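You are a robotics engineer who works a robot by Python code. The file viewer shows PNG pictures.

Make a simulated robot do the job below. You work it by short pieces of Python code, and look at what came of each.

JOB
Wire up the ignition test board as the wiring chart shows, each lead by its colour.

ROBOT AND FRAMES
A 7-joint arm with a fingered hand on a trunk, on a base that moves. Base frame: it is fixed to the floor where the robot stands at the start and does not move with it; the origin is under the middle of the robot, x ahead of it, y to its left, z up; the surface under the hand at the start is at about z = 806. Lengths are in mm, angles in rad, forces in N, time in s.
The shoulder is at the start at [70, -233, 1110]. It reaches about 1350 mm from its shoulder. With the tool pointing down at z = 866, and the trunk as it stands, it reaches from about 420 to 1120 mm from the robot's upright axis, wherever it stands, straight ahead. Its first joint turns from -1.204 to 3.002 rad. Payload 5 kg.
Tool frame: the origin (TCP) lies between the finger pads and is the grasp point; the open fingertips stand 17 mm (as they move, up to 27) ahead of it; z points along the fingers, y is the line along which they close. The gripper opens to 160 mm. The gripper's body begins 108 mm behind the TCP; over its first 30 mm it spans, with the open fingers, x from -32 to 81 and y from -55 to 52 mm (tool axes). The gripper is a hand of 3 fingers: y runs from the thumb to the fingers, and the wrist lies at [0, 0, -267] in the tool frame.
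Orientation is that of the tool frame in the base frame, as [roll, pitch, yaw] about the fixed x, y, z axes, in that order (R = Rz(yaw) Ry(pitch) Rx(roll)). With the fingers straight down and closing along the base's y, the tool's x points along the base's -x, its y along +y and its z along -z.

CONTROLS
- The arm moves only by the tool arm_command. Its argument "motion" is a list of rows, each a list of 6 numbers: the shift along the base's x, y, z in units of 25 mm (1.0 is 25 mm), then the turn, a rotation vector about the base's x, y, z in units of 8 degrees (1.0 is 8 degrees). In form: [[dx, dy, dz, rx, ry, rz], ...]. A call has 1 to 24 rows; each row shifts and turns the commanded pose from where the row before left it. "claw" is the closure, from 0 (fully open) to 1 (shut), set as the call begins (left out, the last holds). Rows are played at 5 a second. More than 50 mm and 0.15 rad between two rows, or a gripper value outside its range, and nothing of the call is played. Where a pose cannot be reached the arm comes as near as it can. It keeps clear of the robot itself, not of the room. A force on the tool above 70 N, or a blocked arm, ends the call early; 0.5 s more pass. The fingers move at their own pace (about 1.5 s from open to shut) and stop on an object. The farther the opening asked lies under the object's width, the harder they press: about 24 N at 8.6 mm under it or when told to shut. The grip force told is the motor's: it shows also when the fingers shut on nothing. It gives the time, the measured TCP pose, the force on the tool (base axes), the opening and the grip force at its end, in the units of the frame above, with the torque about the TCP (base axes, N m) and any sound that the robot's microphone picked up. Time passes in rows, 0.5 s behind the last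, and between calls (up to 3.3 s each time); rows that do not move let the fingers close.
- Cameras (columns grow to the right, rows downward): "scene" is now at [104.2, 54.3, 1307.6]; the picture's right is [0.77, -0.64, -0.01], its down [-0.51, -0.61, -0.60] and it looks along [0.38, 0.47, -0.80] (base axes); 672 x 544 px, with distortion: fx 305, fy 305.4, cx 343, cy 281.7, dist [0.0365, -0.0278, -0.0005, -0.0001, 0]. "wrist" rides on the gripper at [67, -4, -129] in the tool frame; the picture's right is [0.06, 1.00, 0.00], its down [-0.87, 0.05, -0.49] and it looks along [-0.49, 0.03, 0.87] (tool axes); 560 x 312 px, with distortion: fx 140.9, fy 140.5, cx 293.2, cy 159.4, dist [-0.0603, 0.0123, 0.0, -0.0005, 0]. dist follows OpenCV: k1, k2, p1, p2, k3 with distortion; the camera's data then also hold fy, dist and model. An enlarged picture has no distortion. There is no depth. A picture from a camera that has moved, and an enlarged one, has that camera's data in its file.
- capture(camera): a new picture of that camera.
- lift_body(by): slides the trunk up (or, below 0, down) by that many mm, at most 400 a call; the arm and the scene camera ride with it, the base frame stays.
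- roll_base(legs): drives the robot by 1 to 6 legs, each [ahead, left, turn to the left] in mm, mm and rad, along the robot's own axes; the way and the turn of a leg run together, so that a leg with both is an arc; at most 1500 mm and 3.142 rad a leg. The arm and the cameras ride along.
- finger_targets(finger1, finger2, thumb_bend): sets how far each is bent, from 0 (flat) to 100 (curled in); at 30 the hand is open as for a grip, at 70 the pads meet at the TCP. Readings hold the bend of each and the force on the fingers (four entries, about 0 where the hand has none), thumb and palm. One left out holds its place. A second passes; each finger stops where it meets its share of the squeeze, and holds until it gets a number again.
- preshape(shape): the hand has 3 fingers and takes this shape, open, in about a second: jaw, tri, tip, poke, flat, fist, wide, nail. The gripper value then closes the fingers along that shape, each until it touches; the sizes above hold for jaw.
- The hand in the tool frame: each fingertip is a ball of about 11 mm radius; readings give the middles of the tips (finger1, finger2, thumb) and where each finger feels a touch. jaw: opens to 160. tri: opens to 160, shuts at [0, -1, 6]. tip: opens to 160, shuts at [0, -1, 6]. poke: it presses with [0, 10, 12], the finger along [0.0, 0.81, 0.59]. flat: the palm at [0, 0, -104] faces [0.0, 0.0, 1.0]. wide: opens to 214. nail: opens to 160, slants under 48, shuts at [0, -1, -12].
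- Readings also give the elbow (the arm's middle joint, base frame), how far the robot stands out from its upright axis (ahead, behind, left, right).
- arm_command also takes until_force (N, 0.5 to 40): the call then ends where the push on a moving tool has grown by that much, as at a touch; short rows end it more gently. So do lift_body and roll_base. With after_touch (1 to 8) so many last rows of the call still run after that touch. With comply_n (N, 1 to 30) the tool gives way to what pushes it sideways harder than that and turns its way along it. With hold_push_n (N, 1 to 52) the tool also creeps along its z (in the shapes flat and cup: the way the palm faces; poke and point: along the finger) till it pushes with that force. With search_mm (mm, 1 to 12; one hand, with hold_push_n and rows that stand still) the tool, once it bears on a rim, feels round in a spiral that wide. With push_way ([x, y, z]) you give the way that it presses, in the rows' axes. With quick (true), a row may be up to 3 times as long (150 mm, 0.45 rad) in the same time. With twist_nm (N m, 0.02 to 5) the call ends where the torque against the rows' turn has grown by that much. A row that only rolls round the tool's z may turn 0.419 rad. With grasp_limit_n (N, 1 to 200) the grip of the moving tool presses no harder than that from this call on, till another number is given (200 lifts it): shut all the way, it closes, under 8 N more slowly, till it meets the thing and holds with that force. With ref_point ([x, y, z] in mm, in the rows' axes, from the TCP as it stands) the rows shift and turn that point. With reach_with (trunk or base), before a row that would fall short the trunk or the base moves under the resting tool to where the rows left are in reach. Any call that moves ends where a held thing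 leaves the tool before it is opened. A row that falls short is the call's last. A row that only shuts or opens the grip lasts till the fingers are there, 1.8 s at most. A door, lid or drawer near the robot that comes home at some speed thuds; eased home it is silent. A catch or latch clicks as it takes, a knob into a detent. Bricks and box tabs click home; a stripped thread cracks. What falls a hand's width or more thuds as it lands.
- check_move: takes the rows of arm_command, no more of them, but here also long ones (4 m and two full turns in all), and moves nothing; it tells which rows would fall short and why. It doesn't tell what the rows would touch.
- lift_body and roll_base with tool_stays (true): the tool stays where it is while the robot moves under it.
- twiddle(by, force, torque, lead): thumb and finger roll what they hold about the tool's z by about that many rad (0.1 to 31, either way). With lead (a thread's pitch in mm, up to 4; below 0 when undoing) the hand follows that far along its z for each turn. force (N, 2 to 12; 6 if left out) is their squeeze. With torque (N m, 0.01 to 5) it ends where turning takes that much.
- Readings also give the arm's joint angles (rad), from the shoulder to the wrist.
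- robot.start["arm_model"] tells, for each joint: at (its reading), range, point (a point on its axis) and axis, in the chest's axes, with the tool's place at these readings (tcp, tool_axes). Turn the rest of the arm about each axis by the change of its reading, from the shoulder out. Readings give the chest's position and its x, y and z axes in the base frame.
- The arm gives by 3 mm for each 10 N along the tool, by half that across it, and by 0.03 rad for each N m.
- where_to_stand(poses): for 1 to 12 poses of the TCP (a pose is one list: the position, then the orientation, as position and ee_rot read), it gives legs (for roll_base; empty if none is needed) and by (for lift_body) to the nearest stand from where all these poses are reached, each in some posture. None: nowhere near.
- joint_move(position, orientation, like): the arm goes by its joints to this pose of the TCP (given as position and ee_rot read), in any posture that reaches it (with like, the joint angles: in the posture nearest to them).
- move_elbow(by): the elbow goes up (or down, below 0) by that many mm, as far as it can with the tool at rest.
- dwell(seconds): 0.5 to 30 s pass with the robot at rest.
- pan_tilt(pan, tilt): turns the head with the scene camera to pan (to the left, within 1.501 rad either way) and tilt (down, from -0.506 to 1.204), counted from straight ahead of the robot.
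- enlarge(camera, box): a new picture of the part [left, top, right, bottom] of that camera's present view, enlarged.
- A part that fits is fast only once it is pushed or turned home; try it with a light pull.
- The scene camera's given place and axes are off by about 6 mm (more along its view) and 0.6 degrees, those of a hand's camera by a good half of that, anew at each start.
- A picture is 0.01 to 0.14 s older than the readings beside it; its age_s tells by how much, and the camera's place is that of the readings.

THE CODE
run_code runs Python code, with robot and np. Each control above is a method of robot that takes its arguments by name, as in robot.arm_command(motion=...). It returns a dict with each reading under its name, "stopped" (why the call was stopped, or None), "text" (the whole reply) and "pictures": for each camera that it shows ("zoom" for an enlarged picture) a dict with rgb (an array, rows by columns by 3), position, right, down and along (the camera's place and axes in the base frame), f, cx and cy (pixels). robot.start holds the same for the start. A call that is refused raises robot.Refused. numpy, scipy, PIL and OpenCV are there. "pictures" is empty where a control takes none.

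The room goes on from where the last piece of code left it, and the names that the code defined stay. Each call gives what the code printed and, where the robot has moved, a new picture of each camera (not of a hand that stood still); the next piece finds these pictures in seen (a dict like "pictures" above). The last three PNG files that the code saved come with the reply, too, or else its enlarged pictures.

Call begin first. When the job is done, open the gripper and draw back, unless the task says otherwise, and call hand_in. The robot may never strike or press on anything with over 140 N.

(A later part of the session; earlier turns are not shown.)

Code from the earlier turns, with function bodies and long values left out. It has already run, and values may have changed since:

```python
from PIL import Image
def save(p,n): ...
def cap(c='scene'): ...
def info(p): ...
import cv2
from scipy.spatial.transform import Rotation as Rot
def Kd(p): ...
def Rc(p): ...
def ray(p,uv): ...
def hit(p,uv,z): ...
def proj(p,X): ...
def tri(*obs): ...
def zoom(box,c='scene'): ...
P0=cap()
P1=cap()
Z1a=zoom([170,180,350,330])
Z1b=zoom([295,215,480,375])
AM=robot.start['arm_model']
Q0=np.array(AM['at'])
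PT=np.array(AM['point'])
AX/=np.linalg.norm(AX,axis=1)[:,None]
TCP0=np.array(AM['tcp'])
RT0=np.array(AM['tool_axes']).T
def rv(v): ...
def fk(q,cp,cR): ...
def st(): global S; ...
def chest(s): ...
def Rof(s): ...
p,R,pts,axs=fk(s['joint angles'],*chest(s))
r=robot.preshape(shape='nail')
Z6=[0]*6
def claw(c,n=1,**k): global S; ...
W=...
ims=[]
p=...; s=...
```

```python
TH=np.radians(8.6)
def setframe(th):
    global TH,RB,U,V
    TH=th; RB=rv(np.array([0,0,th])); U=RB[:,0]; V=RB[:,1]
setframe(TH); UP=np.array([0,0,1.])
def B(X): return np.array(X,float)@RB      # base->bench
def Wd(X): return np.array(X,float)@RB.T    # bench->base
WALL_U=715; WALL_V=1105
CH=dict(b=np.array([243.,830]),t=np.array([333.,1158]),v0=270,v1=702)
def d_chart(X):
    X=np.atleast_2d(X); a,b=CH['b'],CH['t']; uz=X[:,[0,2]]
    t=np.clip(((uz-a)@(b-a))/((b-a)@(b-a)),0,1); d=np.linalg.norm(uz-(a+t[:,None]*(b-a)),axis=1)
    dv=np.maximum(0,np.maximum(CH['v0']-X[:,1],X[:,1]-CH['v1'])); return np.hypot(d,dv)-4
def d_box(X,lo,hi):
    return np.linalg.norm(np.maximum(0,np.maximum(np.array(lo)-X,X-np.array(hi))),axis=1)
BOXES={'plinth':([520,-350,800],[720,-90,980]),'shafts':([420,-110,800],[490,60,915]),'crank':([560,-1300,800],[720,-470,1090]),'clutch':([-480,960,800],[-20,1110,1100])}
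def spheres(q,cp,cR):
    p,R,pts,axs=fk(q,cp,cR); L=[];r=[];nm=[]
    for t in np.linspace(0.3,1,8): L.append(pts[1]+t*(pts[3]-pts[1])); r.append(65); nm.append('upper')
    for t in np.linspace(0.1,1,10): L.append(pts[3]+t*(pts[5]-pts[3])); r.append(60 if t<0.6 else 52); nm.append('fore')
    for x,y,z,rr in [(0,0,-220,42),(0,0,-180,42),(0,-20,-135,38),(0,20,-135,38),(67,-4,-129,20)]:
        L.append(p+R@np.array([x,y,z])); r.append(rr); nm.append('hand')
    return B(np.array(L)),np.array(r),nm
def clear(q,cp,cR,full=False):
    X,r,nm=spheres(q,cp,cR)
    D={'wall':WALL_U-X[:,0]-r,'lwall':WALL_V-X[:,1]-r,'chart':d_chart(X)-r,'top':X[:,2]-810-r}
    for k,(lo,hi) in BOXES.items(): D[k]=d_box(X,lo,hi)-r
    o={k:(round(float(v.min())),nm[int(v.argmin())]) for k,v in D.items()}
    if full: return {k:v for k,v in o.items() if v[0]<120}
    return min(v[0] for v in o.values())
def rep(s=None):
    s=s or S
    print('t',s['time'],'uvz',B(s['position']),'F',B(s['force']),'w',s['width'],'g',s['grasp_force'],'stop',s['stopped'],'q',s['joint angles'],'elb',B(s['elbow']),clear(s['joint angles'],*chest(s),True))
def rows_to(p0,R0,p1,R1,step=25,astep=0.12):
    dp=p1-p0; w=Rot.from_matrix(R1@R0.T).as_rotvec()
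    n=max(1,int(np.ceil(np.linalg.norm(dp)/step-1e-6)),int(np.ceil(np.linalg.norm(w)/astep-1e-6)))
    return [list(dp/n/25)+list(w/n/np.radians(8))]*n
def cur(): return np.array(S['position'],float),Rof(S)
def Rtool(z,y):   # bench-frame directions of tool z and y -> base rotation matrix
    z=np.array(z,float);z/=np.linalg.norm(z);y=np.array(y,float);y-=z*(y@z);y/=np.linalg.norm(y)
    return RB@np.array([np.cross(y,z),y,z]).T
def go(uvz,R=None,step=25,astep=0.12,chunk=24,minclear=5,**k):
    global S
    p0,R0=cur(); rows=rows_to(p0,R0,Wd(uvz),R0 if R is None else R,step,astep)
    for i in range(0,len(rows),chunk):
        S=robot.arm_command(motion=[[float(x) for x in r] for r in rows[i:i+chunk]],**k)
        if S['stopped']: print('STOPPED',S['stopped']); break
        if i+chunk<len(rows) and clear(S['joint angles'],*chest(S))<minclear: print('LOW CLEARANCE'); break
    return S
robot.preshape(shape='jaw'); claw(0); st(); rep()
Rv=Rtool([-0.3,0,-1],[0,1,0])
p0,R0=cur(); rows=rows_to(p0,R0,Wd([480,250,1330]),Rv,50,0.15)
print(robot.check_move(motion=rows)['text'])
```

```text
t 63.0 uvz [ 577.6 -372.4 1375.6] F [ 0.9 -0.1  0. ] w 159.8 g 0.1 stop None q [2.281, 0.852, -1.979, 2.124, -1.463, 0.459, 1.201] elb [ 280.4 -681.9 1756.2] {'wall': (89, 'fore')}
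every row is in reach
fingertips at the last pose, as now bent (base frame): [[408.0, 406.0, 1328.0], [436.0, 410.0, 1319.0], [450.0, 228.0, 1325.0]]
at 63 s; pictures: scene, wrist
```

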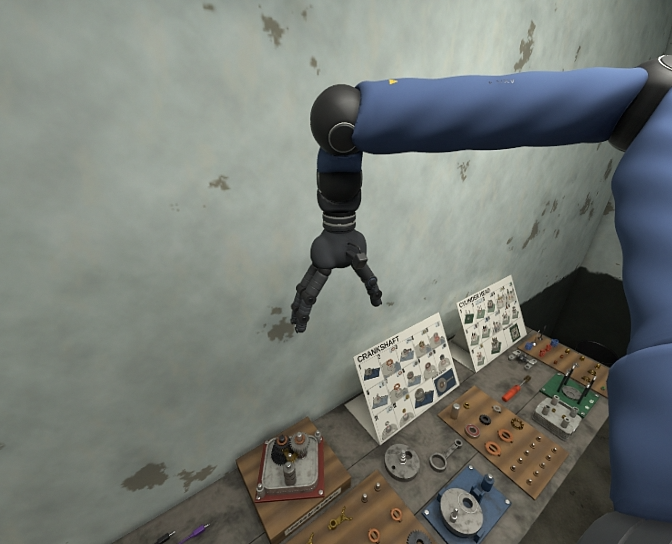

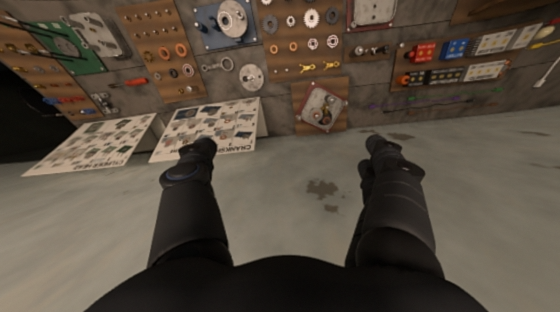

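```python
robot.pan_tilt(pan=0.7,tilt=0.9)
Rv=Rtool([0,0.35,-1],[-1,0,0])
go([480,0,1330],Rtool([0,0.1,-1],[-0.6,1,0]),step=40,chunk=8); rep()
go([480,330,1280],Rv,step=40,chunk=8); rep()
```

```text
t 68.9 uvz [ 480.3    2.5 1328. ] F [ 0.4 -0.7 -0.6] w 159.8 g 0.1 stop None q [2.232, 0.3, -1.82, 2.309, -1.004, 0.4, 1.381] elb [ 447.4 -435.5 1838. ] {}
t 72.6 uvz [ 479.   329.3 1281.6] F [-0.7  0.3  0.5] w 159.8 g 0.2 stop None q [2.128, -0.173, -1.78, 1.963, -0.77, 0.225, 0.548] elb [ 515.7 -180.3 1792.5] {}
at 73 s; pictures: scene, wrist
```

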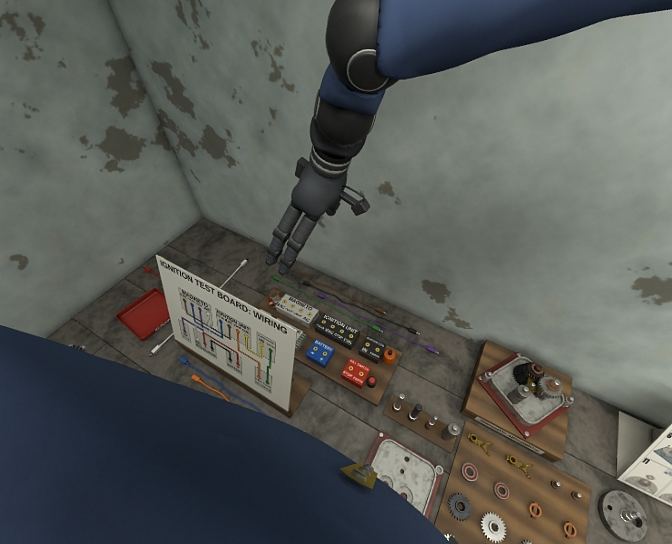

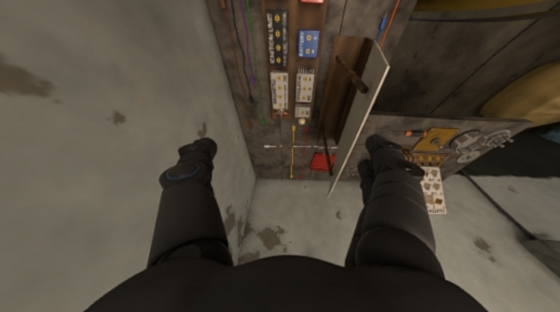

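```python
Rd=Rtool([0,0,-1],[-1,0,0])
go([500,420,1200],Rd,step=30,chunk=8); rep()
W1=cap('wrist')
A=zoom([220,0,400,110],'wrist'); save(A,'a.png')
A2=zoom([220,80,400,190],'wrist'); save(A2,'b.png'); print(info(A2))
```

```text
t 74.9 uvz [ 497.3  396.2 1224.2] F [0.9 0.5 0.1] w 159.8 g 0.2 stop None q [1.84, -0.41, -1.62, 1.607, -1.318, 0.206, 0.328] elb [ 550.1  -56.7 1642.4] {'wall': (97, 'upper')}
{'position': [450.9, 391.4, 1346.7], 'right': [-0.9773, -0.2121, -0.0077], 'down': [-0.1788, 0.8029, 0.5687], 'along': [-0.1145, 0.5572, -0.8225], 'f': 380.4, 'cx': 230.4, 'cy': 225.8, 'age_s': 0.031}
at 75 s; pictures: scene, wrist, a.png, b.png
```

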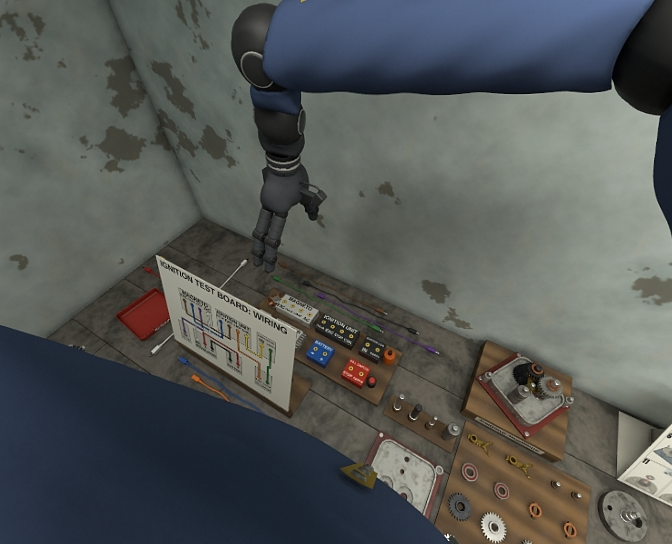

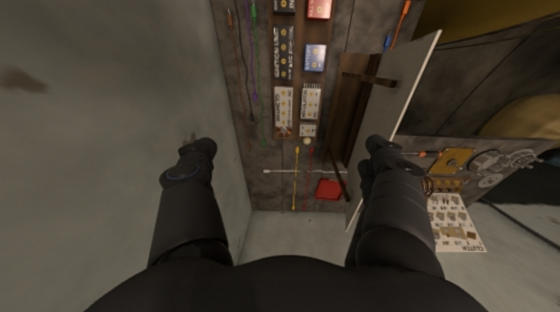

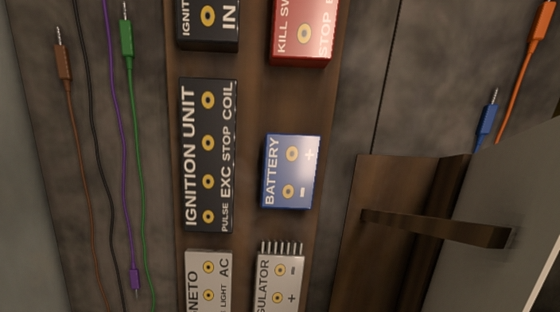

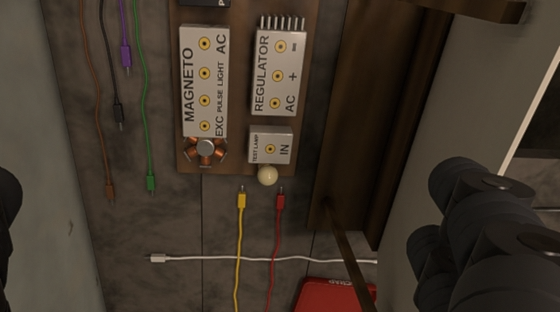

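```python
A3=zoom([240,135,360,215],'wrist'); save(A3,'a.png')
A4=zoom([370,0,560,180],'wrist'); save(A4,'b.png')
go([420,100,1250],Rtool([-0.35,-0.25,-1],[-1,0,0]),step=30,chunk=8); rep()
W2=cap('wrist')
A5=zoom([300,0,560,170],'wrist'); save(A5,'c.png')
```

```text
t 78.9 uvz [ 419.8   98.6 1247.6] F [0.4 0.1 1. ] w 159.8 g 0.1 stop None q [2.03, -0.094, -1.796, 2.028, -1.229, 0.686, 0.408] elb [ 544.3 -227.  1745.3] {'wall': (103, 'upper')}
at 79 s; pictures: scene, wrist, a.png, b.png, c.png
```

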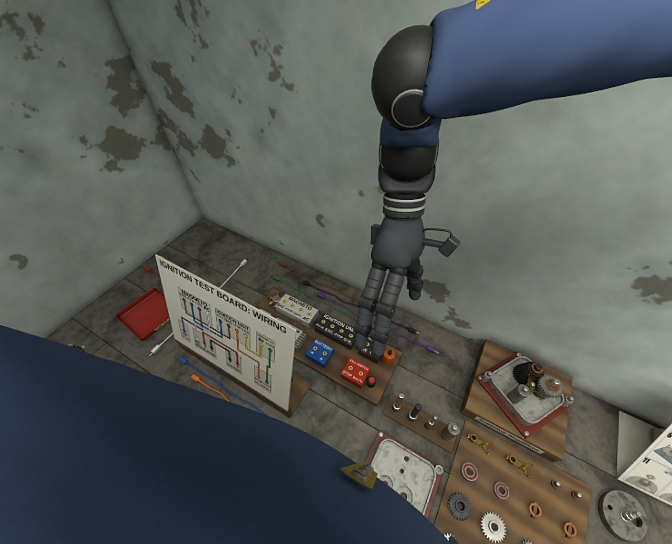

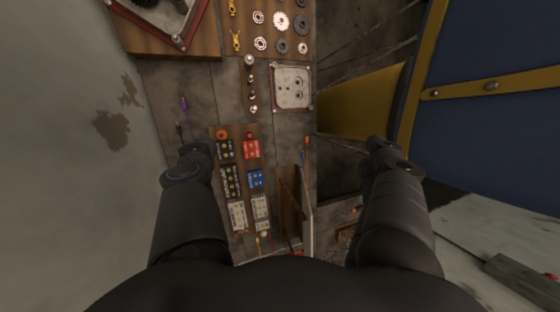

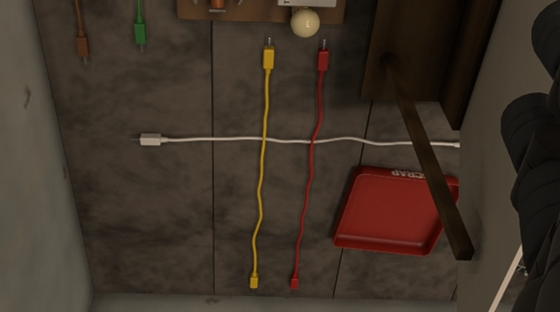

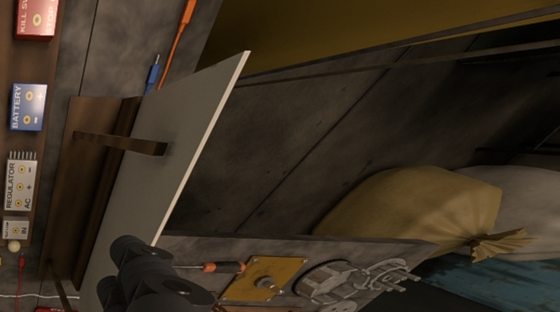

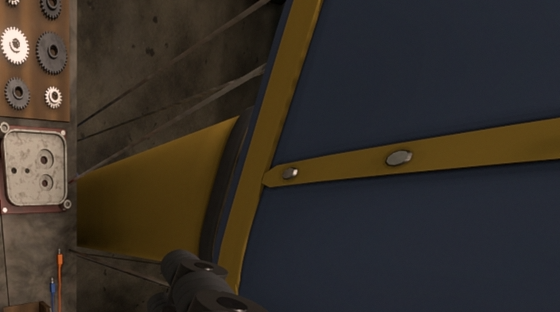

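```python
go([480,60,1250],Rd,step=30,chunk=8); rep()
S=robot.lift_body(by=-200); rep()
go([560,30,960],Rd,step=25,chunk=8); rep()
W3=cap('wrist')
def zat(X,half,c='wrist',p=None):
    p=p or cap(c); uv=proj(p,Wd(X)); h,w=p['rgb'].shape[:2]; hy=half*h/w
    x0=np.clip(uv[0]-half,0,w-2*half); y0=np.clip(uv[1]-hy,0,h-2*hy)
    return zoom([x0,y0,x0+2*half,y0+2*hy],c)
C1=zat([640,40,812],47); save(C1,'a.png')
C2=zat([500,170,845],60); save(C2,'b.png')
C3=zat([640,40,812],56,'scene'); save(C3,'c.png')
```

```text
t 80.3 uvz [ 479.6   59.8 1251.3] F [ 0.2 -0.4  0.5] w 159.8 g 0.1 stop None q [2.068, 0.101, -1.791, 2.227, -1.134, 0.29, 0.414] elb [ 528.  -335.7 1771.3] {}
t 83.4 uvz [ 477.6   59.7 1051.7] F [-0.6  0.4  0. ] w 159.8 g 0.1 stop None q [2.07, 0.099, -1.798, 2.227, -1.129, 0.288, 0.412] elb [ 524.2 -334.2 1573.5] {}
t 85.6 uvz [561.7  30.4 959. ] F [1.4 0.2 0.2] w 159.8 g 0.1 stop None q [1.951, 0.124, -1.96, 2.084, -1.096, 0.168, 0.202] elb [ 550.5 -353.2 1504.8] {'wall': (98, 'upper'), 'plinth': (104, 'hand')}
at 86 s; pictures: scene, wrist, a.png, b.png, c.png
```

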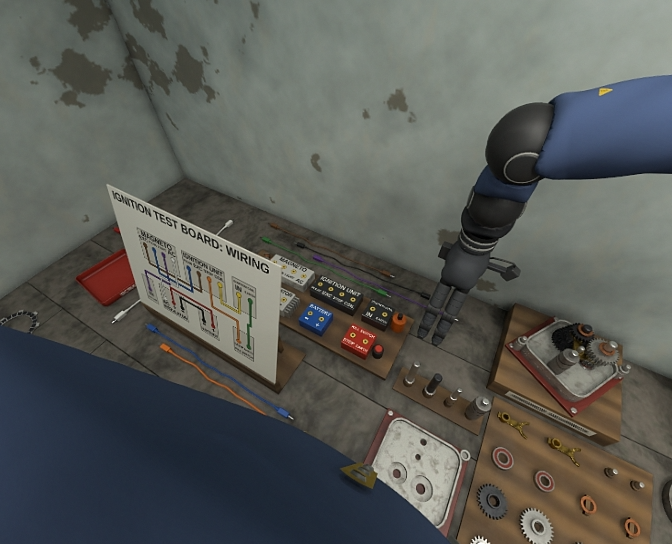

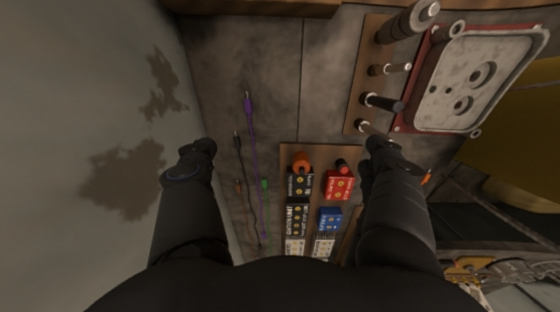

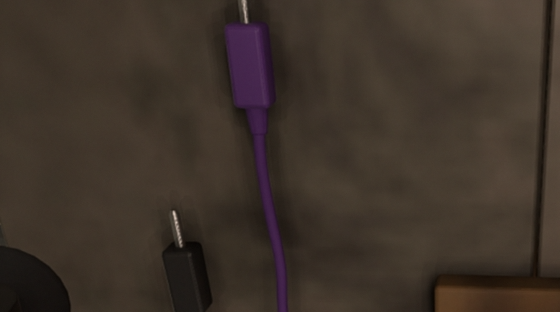

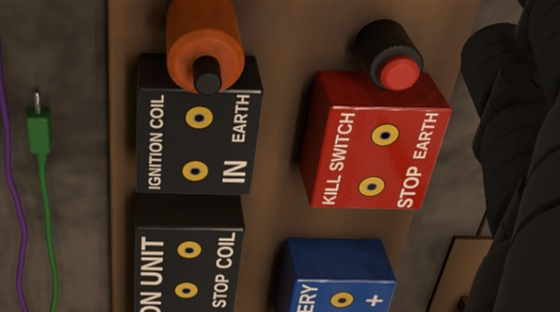

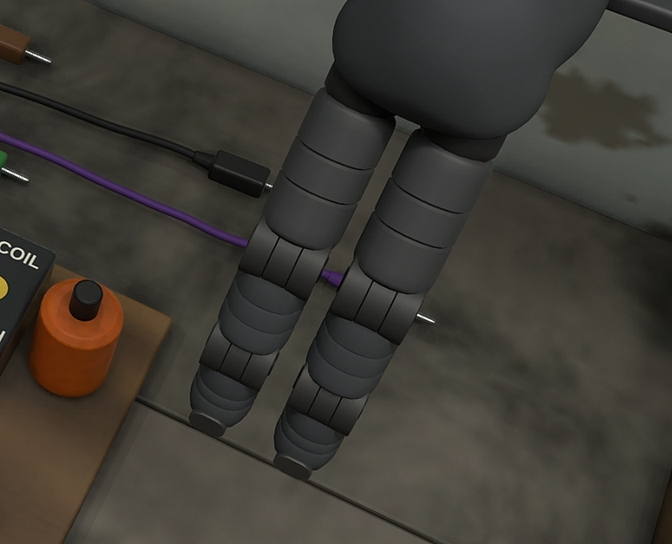

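```python
from PIL import ImageDraw
def rings(p):
    im=np.asarray(p['rgb']).astype(np.uint8); f=im.astype(float)
    R_,G_,B_=f[...,0],f[...,1],f[...,2]
    m=((G_>0.6*R_)&(G_<0.97*R_)&(B_<0.62*G_)&(R_>95)).astype(np.uint8)
    cs,h=cv2.findContours(m,cv2.RETR_CCOMP,cv2.CHAIN_APPROX_NONE); out=[]
    if h is None: return out
    for c,hh in zip(cs,h[0]):
        if hh[3]>=0 or hh[2]<0 or len(c)<18: continue
        (x,y),(a,b),an=cv2.fitEllipse(c); ar=cv2.contourArea(c)
        if abs(ar/(np.pi*a*b/4)-1)<0.08 and min(a,b)/max(a,b)>0.35: out.append((x,y,max(a,b)+1))
    return out
VIEWS=[]
def grab(X,half,c):
    p=zat(X,half,c); p['tcp']=cur(); p['cam']=c; p['head']=S['head pan, tilt']; VIEWS.append(p); return p
st()
p=grab([500,220,845],75,'wrist')
go([560,-10,1000],Rtool([0,0,-1],[-1,0,0]));st()
p=grab([500,220,845],75,'wrist'); C4=zat([640,40,812],47); save(C4,'a.png')
p=grab([500,330,845],100,'scene'); 
go([500,150,1000],Rtool([0,0,-1],[-1,0,0]));st(); rep()
p=grab([500,200,845],85,'wrist'); p=grab([500,450,845],60,'wrist');
go([500,300,1000],Rtool([0,0.15,-1],[-1,0,0]));st(); rep()
p=grab([500,280,845],85,'wrist'); p=grab([500,500,845],70,'wrist'); save(p,'b.png')
go([450,60,1000],Rtool([0.2,0,-1],[-1,1,0]));st(); rep()
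p=grab([500,220,845],85,'wrist'); p=grab([500,450,845],60,'wrist');
go([500,60,1000],Rtool([0,0.1,-1],[-1,-0.8,0]));st(); rep()
p=grab([500,220,845],85,'wrist'); p=grab([500,450,845],60,'wrist');
go([500,0,1050],Rtool([0,0.0,-1],[-1,0,0]));st(); rep()
p=grab([500,330,845],100,'scene'); save(p,'c.png')
for p in VIEWS: print(p['cam'],[tuple(np.round(B(hit(p,r[:2],845))[:2]).astype(int).tolist()) for r in rings(p)])
```

```text
t 90.3 uvz [ 498.   148.3 1002.2] F [-0.  -0.3  0.6] w 159.8 g 0.1 stop None q [1.993, -0.07, -1.824, 2.065, -1.124, 0.237, 0.421] elb [ 551.6 -243.6 1532.7] {'wall': (95, 'upper')}
t 93.1 uvz [ 499.7  302.7 1000.2] F [-0.2 -0.5 -0.2] w 159.8 g 0.2 stop None q [1.937, -0.239, -1.766, 1.861, -1.065, 0.201, 0.422] elb [ 558.  -151.5 1494.1] {'wall': (90, 'upper'), 'chart': (104, 'hand')}
t 96.8 uvz [451.   60.3 999.1] F [ 0.6  0.5 -0.9] w 159.8 g 0.0 stop None q [2.004, -0.002, -1.796, 2.368, -1.23, -0.016, 1.415] elb [ 545.6 -281.  1536.1] {'wall': (102, 'upper')}
t 100.4 uvz [ 498.    59.3 1002. ] F [ 0.1 -0.1  0.8] w 159.8 g 0.0 stop None q [1.965, 0.161, -1.841, 2.222, -1.079, 0.155, -0.333] elb [ 539.9 -372.5 1514.1] {'wall': (107, 'upper')}
t 102.5 uvz [ 499.4   -0.4 1049.7] F [-0.1  0.3 -0.6] w 159.8 g 0.0 stop None q [2.042, 0.22, -1.806, 2.253, -1.187, 0.274, 0.311] elb [ 514.2 -401.8 1553. ] {}
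wrist [(442, 395), (533, 399), (535, 344), (444, 313), (536, 310), (445, 279), (537, 277), (538, 243), (447, 190), (539, 185), (448, 156), (540, 151)]
wrist [(532, 436), (441, 398), (533, 402), (535, 346), (443, 315), (536, 312), (444, 281), (537, 278), (538, 244), (447, 191), (539, 186), (448, 157), (540, 152)]
scene [(441, 166), (440, 200), (438, 291), (533, 161), (437, 325), (533, 195), (435, 409), (531, 253), (531, 288), (530, 322), (529, 356), (528, 412), (527, 447), (526, 481)]
wrist [(445, 314), (537, 311), (446, 280), (538, 277), (539, 243), (448, 190), (540, 185), (541, 151)]
wrist [(439, 528), (531, 502), (440, 465), (532, 468), (441, 431), (533, 434), (442, 397), (534, 400), (536, 345)]
wrist [(535, 346), (443, 315), (536, 312), (444, 281), (536, 278), (537, 244)]
wrist [(437, 529), (530, 503), (439, 466), (531, 469), (440, 432), (532, 435), (441, 398), (533, 401)]
wrist [(535, 398), (536, 343), (537, 309), (539, 275), (540, 241), (541, 183), (542, 149), (448, 189), (449, 154)]
wrist [(535, 398), (537, 343), (537, 309), (538, 275)]
wrist [(439, 435), (440, 401), (442, 318), (443, 284), (534, 349), (535, 315), (446, 193), (536, 280), (447, 159), (537, 246), (538, 188), (539, 154)]
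wrist [(438, 470), (439, 436), (440, 401), (442, 318), (443, 284), (534, 349), (535, 315)]
scene [(441, 166), (440, 200), (438, 291), (533, 161), (437, 325), (532, 195), (435, 409), (531, 253), (530, 288), (530, 322), (529, 356), (528, 412), (527, 447), (526, 481)]
at 102 s; pictures: scene, wrist, a.png, b.png, c.png
```

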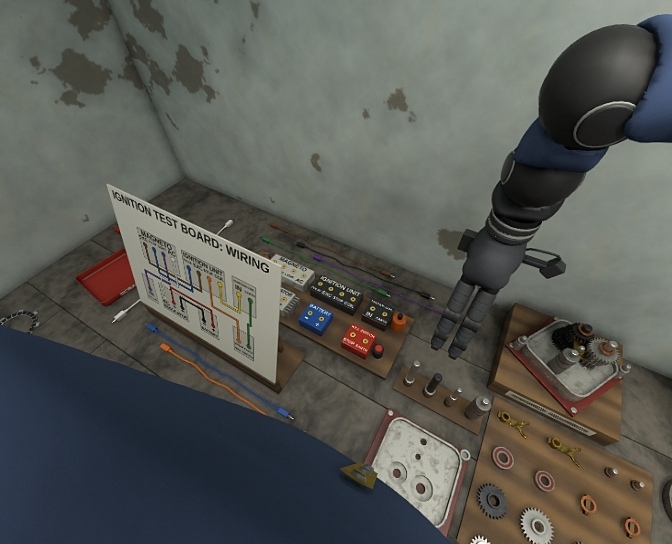

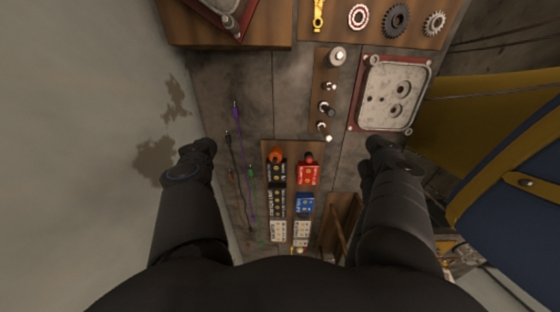

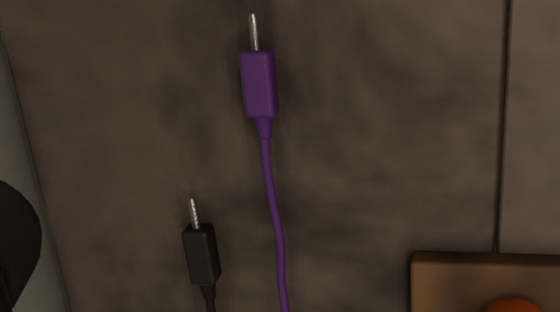

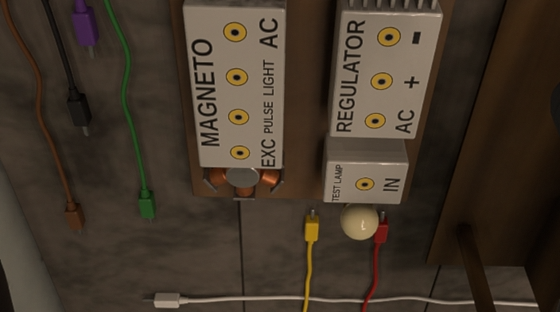

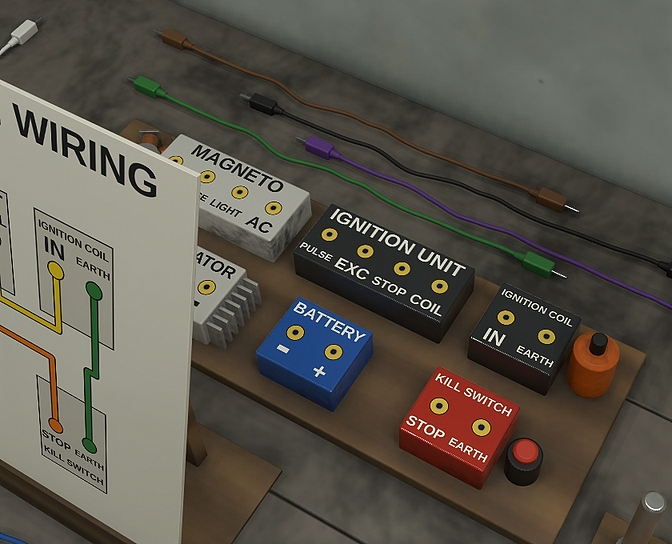

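```python
from scipy.optimize import least_squares
SK0={'K_EARTH':(448,157),'K_STOP':(447,191),'B_PLUS':(444,281),'B_MINUS':(443,315),'R_MINUS':(441,398),'R_PLUS':(440,432),'R_AC':(439,466),'LAMP':(438,529),
'C_EARTH':(540,152),'C_IN':(539,186),'I_COIL':(538,244),'I_STOP':(537,278),'I_EXC':(536,312),'I_PULSE':(535,346),'M_AC':(533,402),'M_LIGHT':(532,436),'M_PULSE':(531,469),'M_EXC':(530,503)}
names=list(SK0); X0=np.array([Wd([*SK0[n],845]) for n in names])
OBS=[]
for i,p in enumerate(VIEWS):
    for r in rings(p):
        X=hit(p,r[:2],845); d=np.linalg.norm(X0-X,axis=1); j=d.argmin()
        if d[j]<15: OBS.append((i,j,np.array(r[:2]),r[2]))
def corr(p,c):
    R=Rc(p); q=dict(p); q['position']=np.array(p['position'])+R.T@c[:3]; R2=(R.T@rv(c[3:]/1000)).T
    q['right'],q['down'],q['along']=R2; return q
def res(x):
    cw,cs=x[:6],x[6:12]; X=np.c_[x[13:].reshape(-1,2),np.full(18,x[12])]
    Vw=[corr(p,cw if p['cam']=='wrist' else cs) for p in VIEWS]; o=[]
    for i,j,uv,_ in OBS:
        p=Vw[i]; c=Rc(p)@(X[j]-p['position']); o+=list((c[:2]/c[2]-(uv-[p['cx'],p['cy']])/p['f'])*c[2]/0.6)
    return np.r_[o,cw[:3]/3,cw[3:]/6,cs[:3]/7,cs[3:]/10]
sol=least_squares(res,np.r_[np.zeros(12),845,X0[:,:2].ravel()]); x=sol.x
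print(x[:6],x[6:12],x[12],np.sqrt(np.mean(sol.fun[:-12]**2))*0.6)
print('sd',np.sqrt(np.diag(np.linalg.inv(sol.jac.T@sol.jac)))[:15])
CW,CS=x[:6].copy(),x[6:12].copy()
XS=np.c_[x[13:].reshape(-1,2),np.full(18,x[12])]
d=XS[17]-XS[8]; th=np.arctan2(-d[0],d[1]); print(np.degrees(th)); setframe(th)
SK={n:B(X) for n,X in zip(names,XS)}
for n in SK: print(n,SK[n])
print('ring dia',np.median([o[3]/VIEWS[o[0]]['f']*(Rc(VIEWS[o[0]])@(XS[o[1]]-VIEWS[o[0]]['position']))[2] for o in OBS]))
c1,c4=corr(C1,CW),corr(C4,CW)
for n,a,b in [('board corner',(438,279),(412,254)),('black tip',(174,210),(192,199)),('purple body front',(245,25),(256,51)),('purple body rear',(253,107),(261,117)),('relief end',(259,134),(265,139))]:
    X,r=tri((c1,a),(c4,b)); print(n,B(X),r)
```

```text
[ 1.6  2.3 -5.3  0.9  4.5  0.9] [ 3.2 -2.9 -0.6 -2.4 10.1 -7.6] 851.005178519909 0.287593187995849
sd [0.6 0.9 0.9 1.3 1.2 0.8 3.4 3.5 1.6 4.3 4.1 1.9 1.1 0.4 0.4]
10.294684296773777
K_EARTH [449.7 142.  851. ]
K_STOP [449.7 176.2 851. ]
B_PLUS [449.8 265.9 851. ]
B_MINUS [449.8 299.9 851. ]
R_MINUS [449.8 382.6 851. ]
R_PLUS [450.1 416.5 851. ]
R_AC [450.  450.4 851. ]
LAMP [450.2 513.7 851. ]
C_EARTH [541.8 134.1 851. ]
C_IN [541.8 168.1 851. ]
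I_COIL [541.8 225.9 851. ]
I_STOP [541.8 259.9 851. ]
I_EXC [541.7 293.9 851. ]
I_PULSE [541.7 327.9 851. ]
M_AC [541.7 382.6 851. ]
M_LIGHT [541.8 416.8 851. ]
M_PULSE [541.9 450.5 851. ]
M_EXC [541.8 484.2 851. ]
ring dia 13.295701951882585
board corner [586.6  63.8 812.7] [0.2 0.2]
black tip [679.2  39.5 815.6] [0.4 0.4]
purple body front [647.8 -21.3 810. ] [0.1 0.1]
purple body rear [646.5   2.9 816.9] [0.1 0.1]
relief end [645.   11.1 819.2] [0.2 0.2]
at 102 s; pictures: none, as the robot has not moved
```

```python
def fix(p,c):
    q=corr(p,CW if c=='wrist' else CS); q['cam']=c; q['tcp']=cur(); return q
def cap(c='scene'): return fix(robot.capture(camera=c)['pictures'][c],c)
def zoom(box,c='scene'): return fix(robot.enlarge(camera=c,box=[int(round(b)) for b in box])['pictures']['zoom'],c)
def projB(p,X):
    X=np.atleast_2d(X); c=(Wd(X)-np.array(p['position']))@Rc(p).T; n=c[:,:2]/c[:,2:]
    if 'dist' in p:
        k=p['dist']; r2=(n**2).sum(1,keepdims=True); n=n*(1+k[0]*r2+k[1]*r2**2)
    return n*[p['f'],p.get('fy',p['f'])]+[p['cx'],p['cy']]
def ortho(p,uc,vc,z,hu,hv,s,grid=10,gain=1.5):
    # picture: up = +u, left = +v
    us=uc+hu-(np.arange(int(2*hu*s))+0.5)/s; vs=vc+hv-(np.arange(int(2*hv*s))+0.5)/s
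    Vv,Uu=np.meshgrid(vs,us); uv=projB(p,np.c_[Uu.ravel(),Vv.ravel(),np.full(Uu.size,z)]).astype(np.float32).reshape(*Uu.shape,2)
    im=cv2.remap(np.asarray(p['rgb']).astype(np.uint8),uv[...,0],uv[...,1],cv2.INTER_CUBIC)
    im=(255*(im/255.)**(1/gain)).astype(np.uint8); I=Image.fromarray(im); d=ImageDraw.Draw(I,'RGBA')
    if grid:
        for u in np.arange(np.ceil((uc-hu)/grid)*grid,uc+hu,grid):
            y=(uc+hu-u)*s; d.line([0,y,I.width,y],fill=(0,255,255,50)); d.text((2,y),str(int(u)),fill=(0,255,255,255))
        for v in np.arange(np.ceil((vc-hv)/grid)*grid,vc+hv,grid):
            x=(vc+hv-v)*s; d.line([x,0,x,I.height],fill=(0,255,255,50)); d.text((x+2,2),str(int(v)),fill=(0,255,255,255))
    return I
def hs(*ims):
    ims=[np.asarray(i['rgb'] if isinstance(i,dict) else i).astype(np.uint8) for i in ims]; h=max(i.shape[0] for i in ims)
    return Image.fromarray(np.hstack([np.pad(i,((0,h-i.shape[0]),(0,4),(0,0))) for i in ims]))
def vs_(*ims):
    ims=[np.asarray(i['rgb'] if isinstance(i,dict) else i).astype(np.uint8) for i in ims]; w=max(i.shape[1] for i in ims)
    return Image.fromarray(np.vstack([np.pad(i,((0,4),(0,w-i.shape[1]),(0,0))) for i in ims]))
C5=zat([647,-5,812],56,'scene')
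hs(ortho(c4,647,0,812,25,45,7),ortho(C5,647,0,812,25,45,7)).save('a.png'); save(C5,'b.png')
a1=corr(A2,CW); ortho(a1,500,700,812,250,300,2,50).save('c.png')
```

```text
at 102 s; pictures: a.png, b.png, c.png
```

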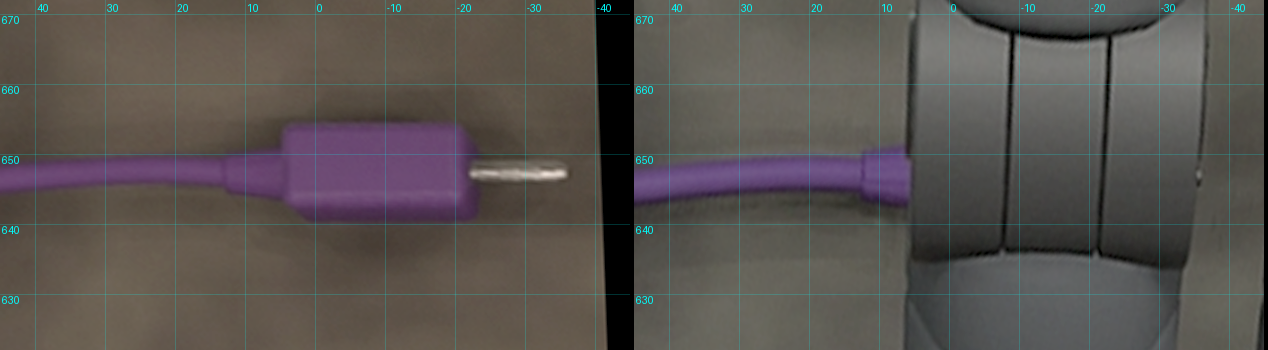

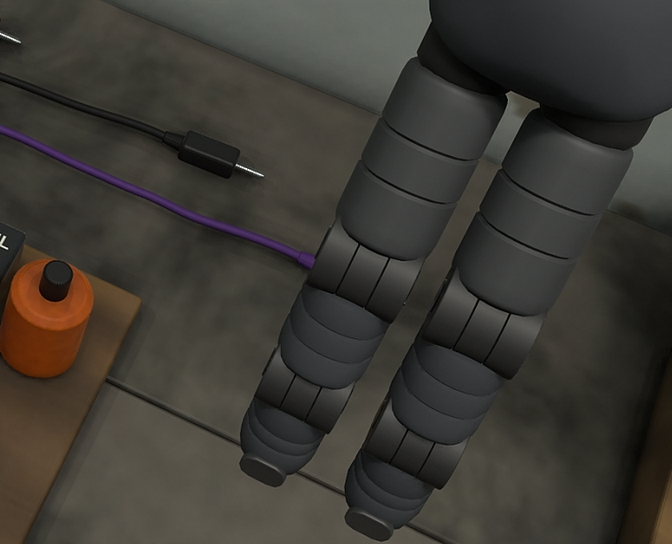

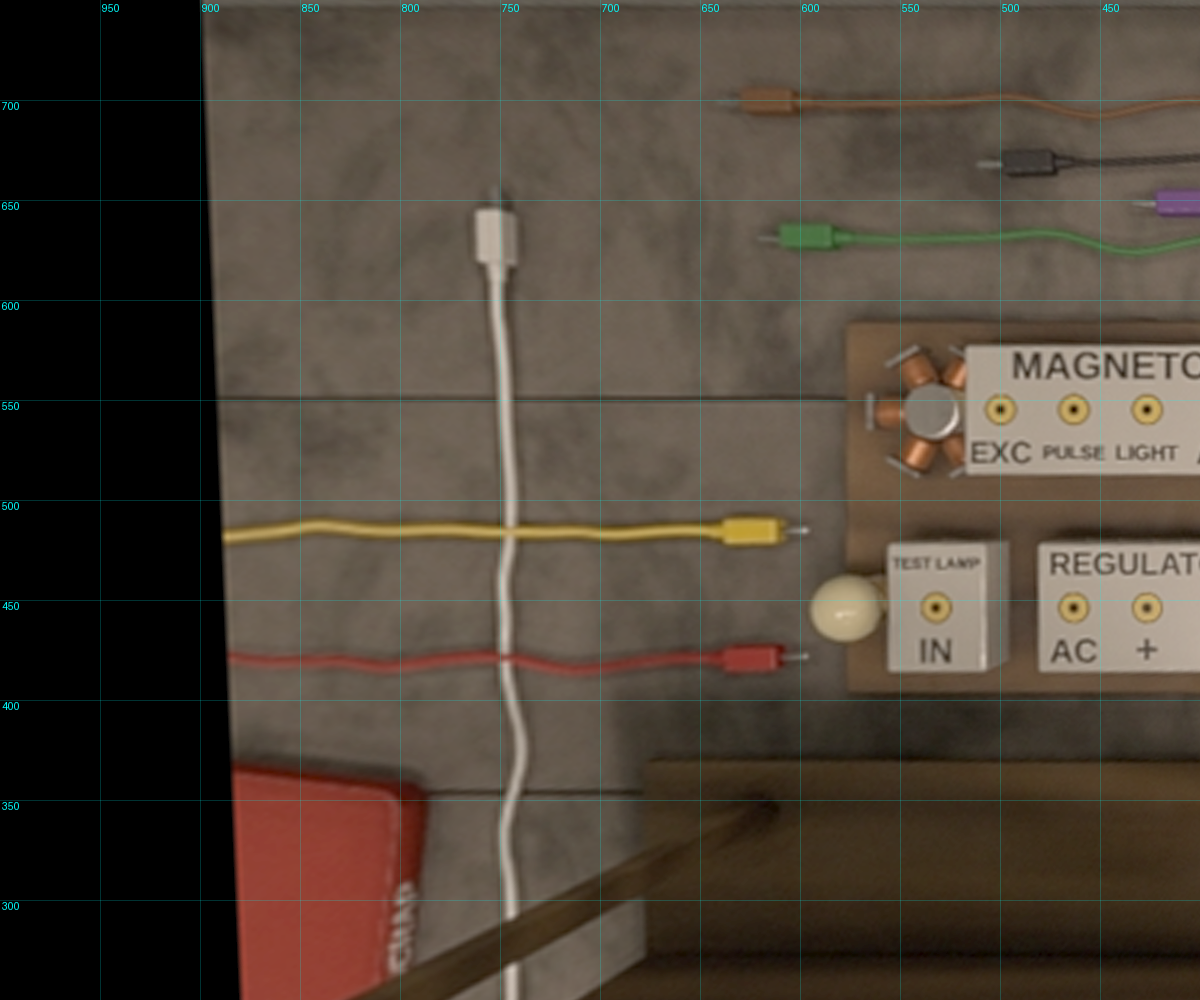

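```python
p0c,p1c=corr(P0,CS),corr(P1,CS)
for n,a,b in [('chart TL',(85,57),(213,198)),('chart TR',(291,135),(335,291)),('chart BR',(276,331),(314,366))]:
    X,r=tri((p0c,a),(p1c,b)); print(n,B(X),r)
for n,a in [('bench inner corner',(148,323)),('bench edge',(183,355)),('bench edge L',(125,329)),('chart foot FR',(283,344)),('chart foot BR',(319,301)),('plinth',(556,358)),('shaft base',(426,355)),('gearcase',(421,384))]:
    print(n,B(hit(p0c,a,806)))
z1=corr(Z1a,CS);z2=corr(Z1b,CS)
print([B(hit(z1,a,806)) for a in [(0,168),(290,0),(390,0),(672,195)]],[B(hit(z2,a,806)) for a in [(672,367),(150,10)]])
s=claw(0.78,3)
go([570,-20,900],Rtool([0,0,-1],[-1,0,0]));go([570,-20,840]); rep()
go([570,-20,815],step=2,until_force=2); rep(); print(S['text'])
go([570,-20,850]); rep()
w=cap('wrist'); ortho(w,480,-20,806,280,220,2,50).save('a.png')
```

```text
chart TL [ 350.4  680.5 1151.6] [1. 1.]
chart TR [ 351.8  258.6 1152.2] [1. 1.]
chart BR [258.4 256.7 871.5] [0.4 0.4]
bench inner corner [151.8 497.  806. ]
bench edge [149.3 389.9 806. ]
bench edge L [119.8 519.7 806. ]
chart foot FR [266.3 262.1 806. ]
chart foot BR [378.4 267.8 806. ]
plinth [ 526.8 -144.7  806. ]
shaft base [398.3  42.2 806. ]
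gearcase [346.4  26.2 806. ]
[array([ 287.6, 1089. ,  806. ]), array([ 671. , 1071.5,  806. ]), array([751.9, 981.1, 806. ]), array([741. , 521.7, 806. ])] [array([737. , -42.8, 806. ]), array([751. , 638.2, 806. ])]
t 108.6 uvz [570.  -19.8 840.3] F [ 0.   0.1 -0.5] w 35.2 g 0.1 stop None q [1.77, 0.154, -2.047, 2.037, -1.091, -0.019, 0.082] elb [ 562.3 -395.3 1402.8] {'wall': (85, 'upper'), 'plinth': (-12, 'hand'), 'shafts': (48, 'hand')}
STOPPED stopped in row 13: the force on the tool changed by as much as was asked; the commanded pose now lies on the row's line, as far along as the tool got
t 111.8 uvz [571.  -21.7 818.7] F [-0.4 -0.8  1.1] w 35.4 g 0.0 stop stopped in row 13: the force on the tool changed by as much as was asked; the commanded pose now lies on the row's line, as far along as the tool got q [1.738, 0.152, -2.065, 2.016, -1.082, -0.045, 0.065] elb [ 563.9 -392.2 1389.1] {'wall': (83, 'upper'), 'top': (108, 'hand'), 'plinth': (-15, 'hand'), 'shafts': (34, 'hand')}
time: 111.8
position: [565.7, 80.7, 818.7]
ee_rot: [3.142, -0.001, -1.394]
force: [-0.2, -0.9, 1.1]
wrist_torque: [-0.01, 0.01, 0.02]
width: 35.4
grasp_force: 0.0
shape: jaw
bend: [61.0, 61.0, 61.0]
finger forces: [0.0, 0.4, 0.0, 0.1, 0.1, 0.0]
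fingertips: [[15.1, 28.0, 5.4], [-14.5, 27.7, 5.8], [0.1, -29.9, 4.4]]
touch: [-, [-16.8, 26.7, 19.3], -]
joint angles: [1.738, 0.152, -2.065, 2.016, -1.082, -0.045, 0.065]
elbow: [624.9, -285.1, 1389.1]
joints allow a turn about the tool's z of: [2.967, -3.142]
trunk travel left (down, up): [-699.0, 241.0]
robot x, y, heading: [-3.9, 1.1, -0.001]
stands out: [708.0, 280.0, 280.0, 379.0]
chest position: [6.5, -2.0, 1308.9]
chest axes: [[1.0, 0.0, -0.0047], [0.0, 1.0, 0.0018], [0.0047, -0.0018, 1.0]]
head pan, tilt: [0.7, 0.901]
stopped in row 13: the force on the tool changed by as much as was asked; the commanded pose now lies on the row's line, as far along as the tool got
t 112.7 uvz [569.1 -19.2 848.1] F [-0.9 -0.  -0.2] w 35.4 g 0.0 stop None q [1.773, 0.159, -2.032, 2.044, -1.105, -0.012, 0.087] elb [ 559.  -394.5 1403.1] {'wall': (87, 'upper'), 'plinth': (-12, 'hand'), 'shafts': (52, 'hand')}
at 113 s; pictures: scene, wrist, a.png
```

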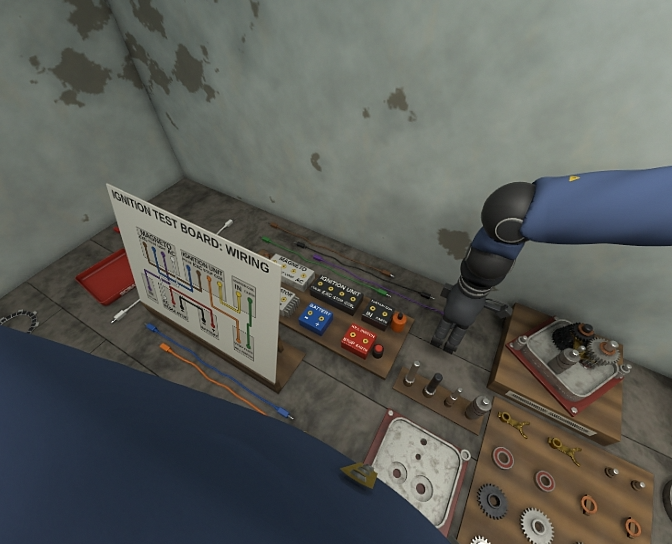

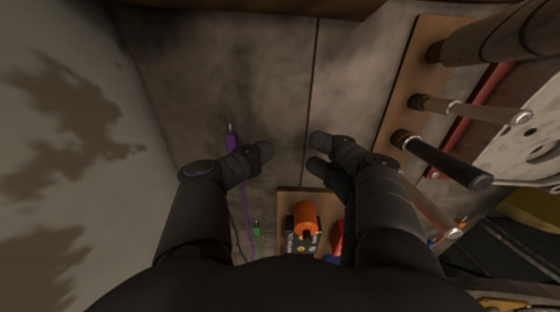

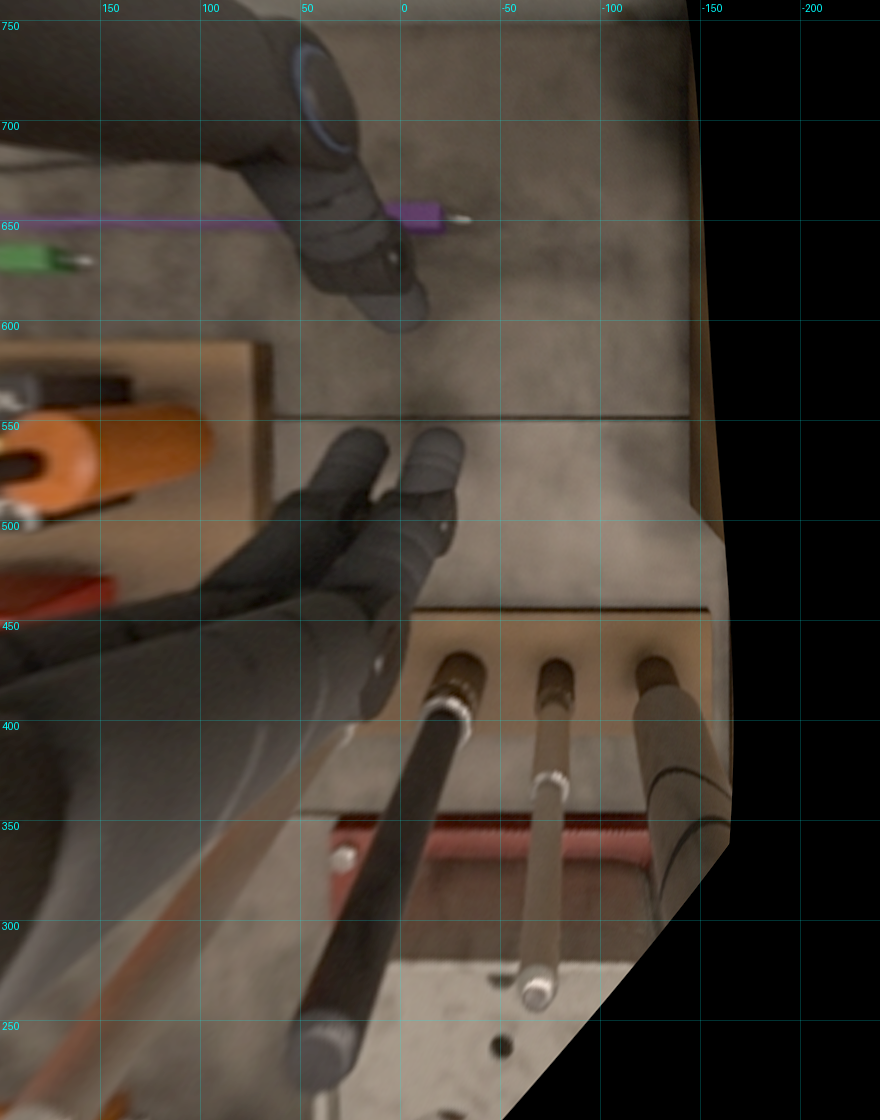

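```python
WALL_U=742; WALL_V=1072
CH=dict(b=np.array([246.,830]),t=np.array([354.,1156]),v0=253,v1=685)
BOXES={'plinthbase':([520,-420,800],[750,-140,890]),'plinth':([540,-400,800],[750,-170,990]),'shafts':([400,-160,800],[455,30,925]),'crank':([600,-1300,800],[750,-520,1090]),'clutch':([-480,930,800],[100,1110,1100])}
def mv(d,w=(0,0,0),n=1,**k):
    global S
    row=[float(x) for x in np.r_[Wd(d)/25/n,Wd(w)/np.radians(8)/n]]
    S=robot.arm_command(motion=[row]*n,**k); return S
go([570,0,828]); 
for i in range(11):
    mv([0,0,-1]); st(); print(B(S['position']),B(S['force']),S['finger forces'],[t[2] for t in S['fingertips']],S.get('touch'))
    if S['force'][2]>3: break
go([570,0,860]);
```

```text
[567.8  -2.  828.2] [ 0.1  0.5 -0.2] [0.1, 0.1, 0.0, 0.0, 0.1, 0.1] [5.4, 5.8, 4.4] None
[568.6  -1.5 827.2] [-0.5  0.6  0.4] [0.0, 0.1, 0.0, 0.0, 0.0, 0.0] [5.4, 5.8, 4.4] None
[568.9  -0.6 827.2] [-0.   0.3 -0.5] [0.0, 0.0, 0.0, 0.1, 0.1, 0.0] [5.4, 5.8, 4.4] None
[568.   -0.1 825.3] [-0.8 -0.6 -0.1] [0.0, 0.1, 0.1, 0.1, 0.1, 0.1] [5.4, 5.8, 4.4] None
[568.3   0.7 825.4] [0.4 0.2 0.4] [0.0, 0.1, 0.0, 0.0, 0.0, 0.0] [5.4, 5.8, 4.4] None
[570.2  -0.1 824.5] [0.2 1.1 0. ] [0.0, 0.0, 0.0, 0.0, 0.0, 0.1] [5.4, 5.8, 4.4] None
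[568.9   0.  822.5] [0.6 0.4 0.9] [0.1, 0.0, 0.1, 0.0, 0.1, 0.1] [5.4, 5.8, 4.4] None
[568.9   0.  822.5] [ 0.2 -0.  -0.5] [0.0, 0.1, 0.1, 0.0, 0.0, 0.0] [5.4, 5.8, 4.4] None
[568.3  -0.6 821.5] [ 0.6 -0.1  0.1] [0.1, 0.1, 0.0, 0.0, 0.0, 0.1] [5.4, 5.8, 4.4] None
[569.    0.4 819.6] [-0.   1.   0.1] [0.2, 0.1, 0.0, 0.1, 0.0, 0.1] [5.4, 5.8, 4.4] None
[569.4  -0.3 820. ] [-0.3  0.5  0.7] [0.0, 0.0, 0.1, 0.0, 0.1, 0.1] [5.4, 5.8, 4.4] None
at 125 s; pictures: scene, wrist
```

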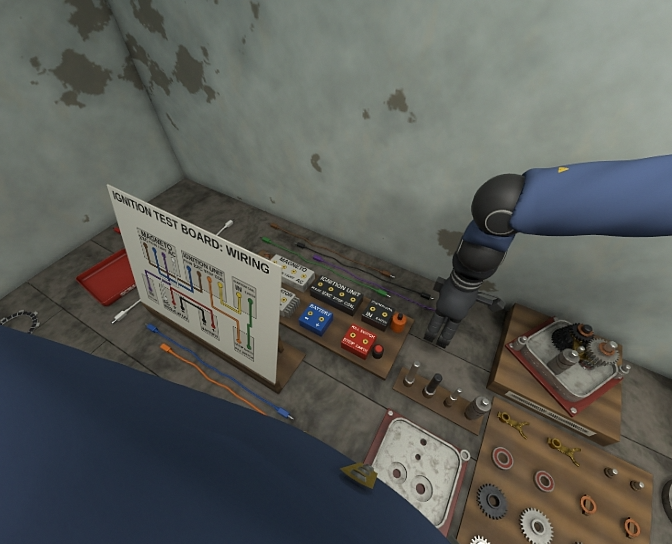

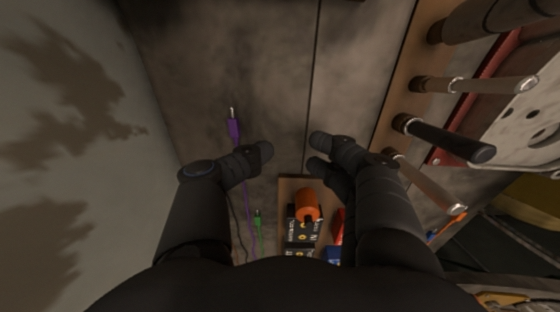

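```python
def T2B(X,pose=None):
    p,R=pose or cur(); return B(np.array(X,float)@R.T+p)
def B2T(X,pose=None):
    p,R=pose or cur(); return (Wd(X)-p)@R
def bright(p,g=1.8): return Image.fromarray((255*(np.asarray(p['rgb'])/255.)**(1/g)).astype(np.uint8))
def drawball(d,p,C,r,col):
    o=B(p['position']); a=C-o; L=np.linalg.norm(a); a/=L; e1=np.cross(a,[0.3,0.5,0.1]); e1/=np.linalg.norm(e1); e2=np.cross(a,e1)
    t=np.linspace(0,2*np.pi,40)[:,None]; uv=projB(p,C+r*(np.cos(t)*e1+np.sin(t)*e2)); d.line([tuple(x) for x in uv],fill=col)
ims=[]
go([570,0,900])
for c in [0.78,0.3]:
    claw(c,3); T=[]
    for i in range(4):
        mv([0,0,2*(-1)**i]); T.append(S['fingertips'])
    T=np.mean(T,0); st(); print(T)
    for k in ([2,0] if c<0.5 else [None]):
        p=zat(T2B([0,0,6] if k is None else T[k]),50,'wrist'); I=bright(p,2.2); d=ImageDraw.Draw(I)
        for t in T: drawball(d,p,T2B(t),11,(0,255,0))
        ims.append(I)
vs_(hs(ims[0].resize((1120,624))),hs(ims[1],ims[2])).save('a.png')
```

```text
[[ 15.1  28.    5.4]
 [-14.5  27.7   5.8]
 [  0.1 -29.9   4.4]]
[[ 15.3  65.5   6.8]
 [-15.3  65.8   7.2]
 [  0.1 -68.    4.5]]
at 134 s; pictures: scene, wrist, a.png
```

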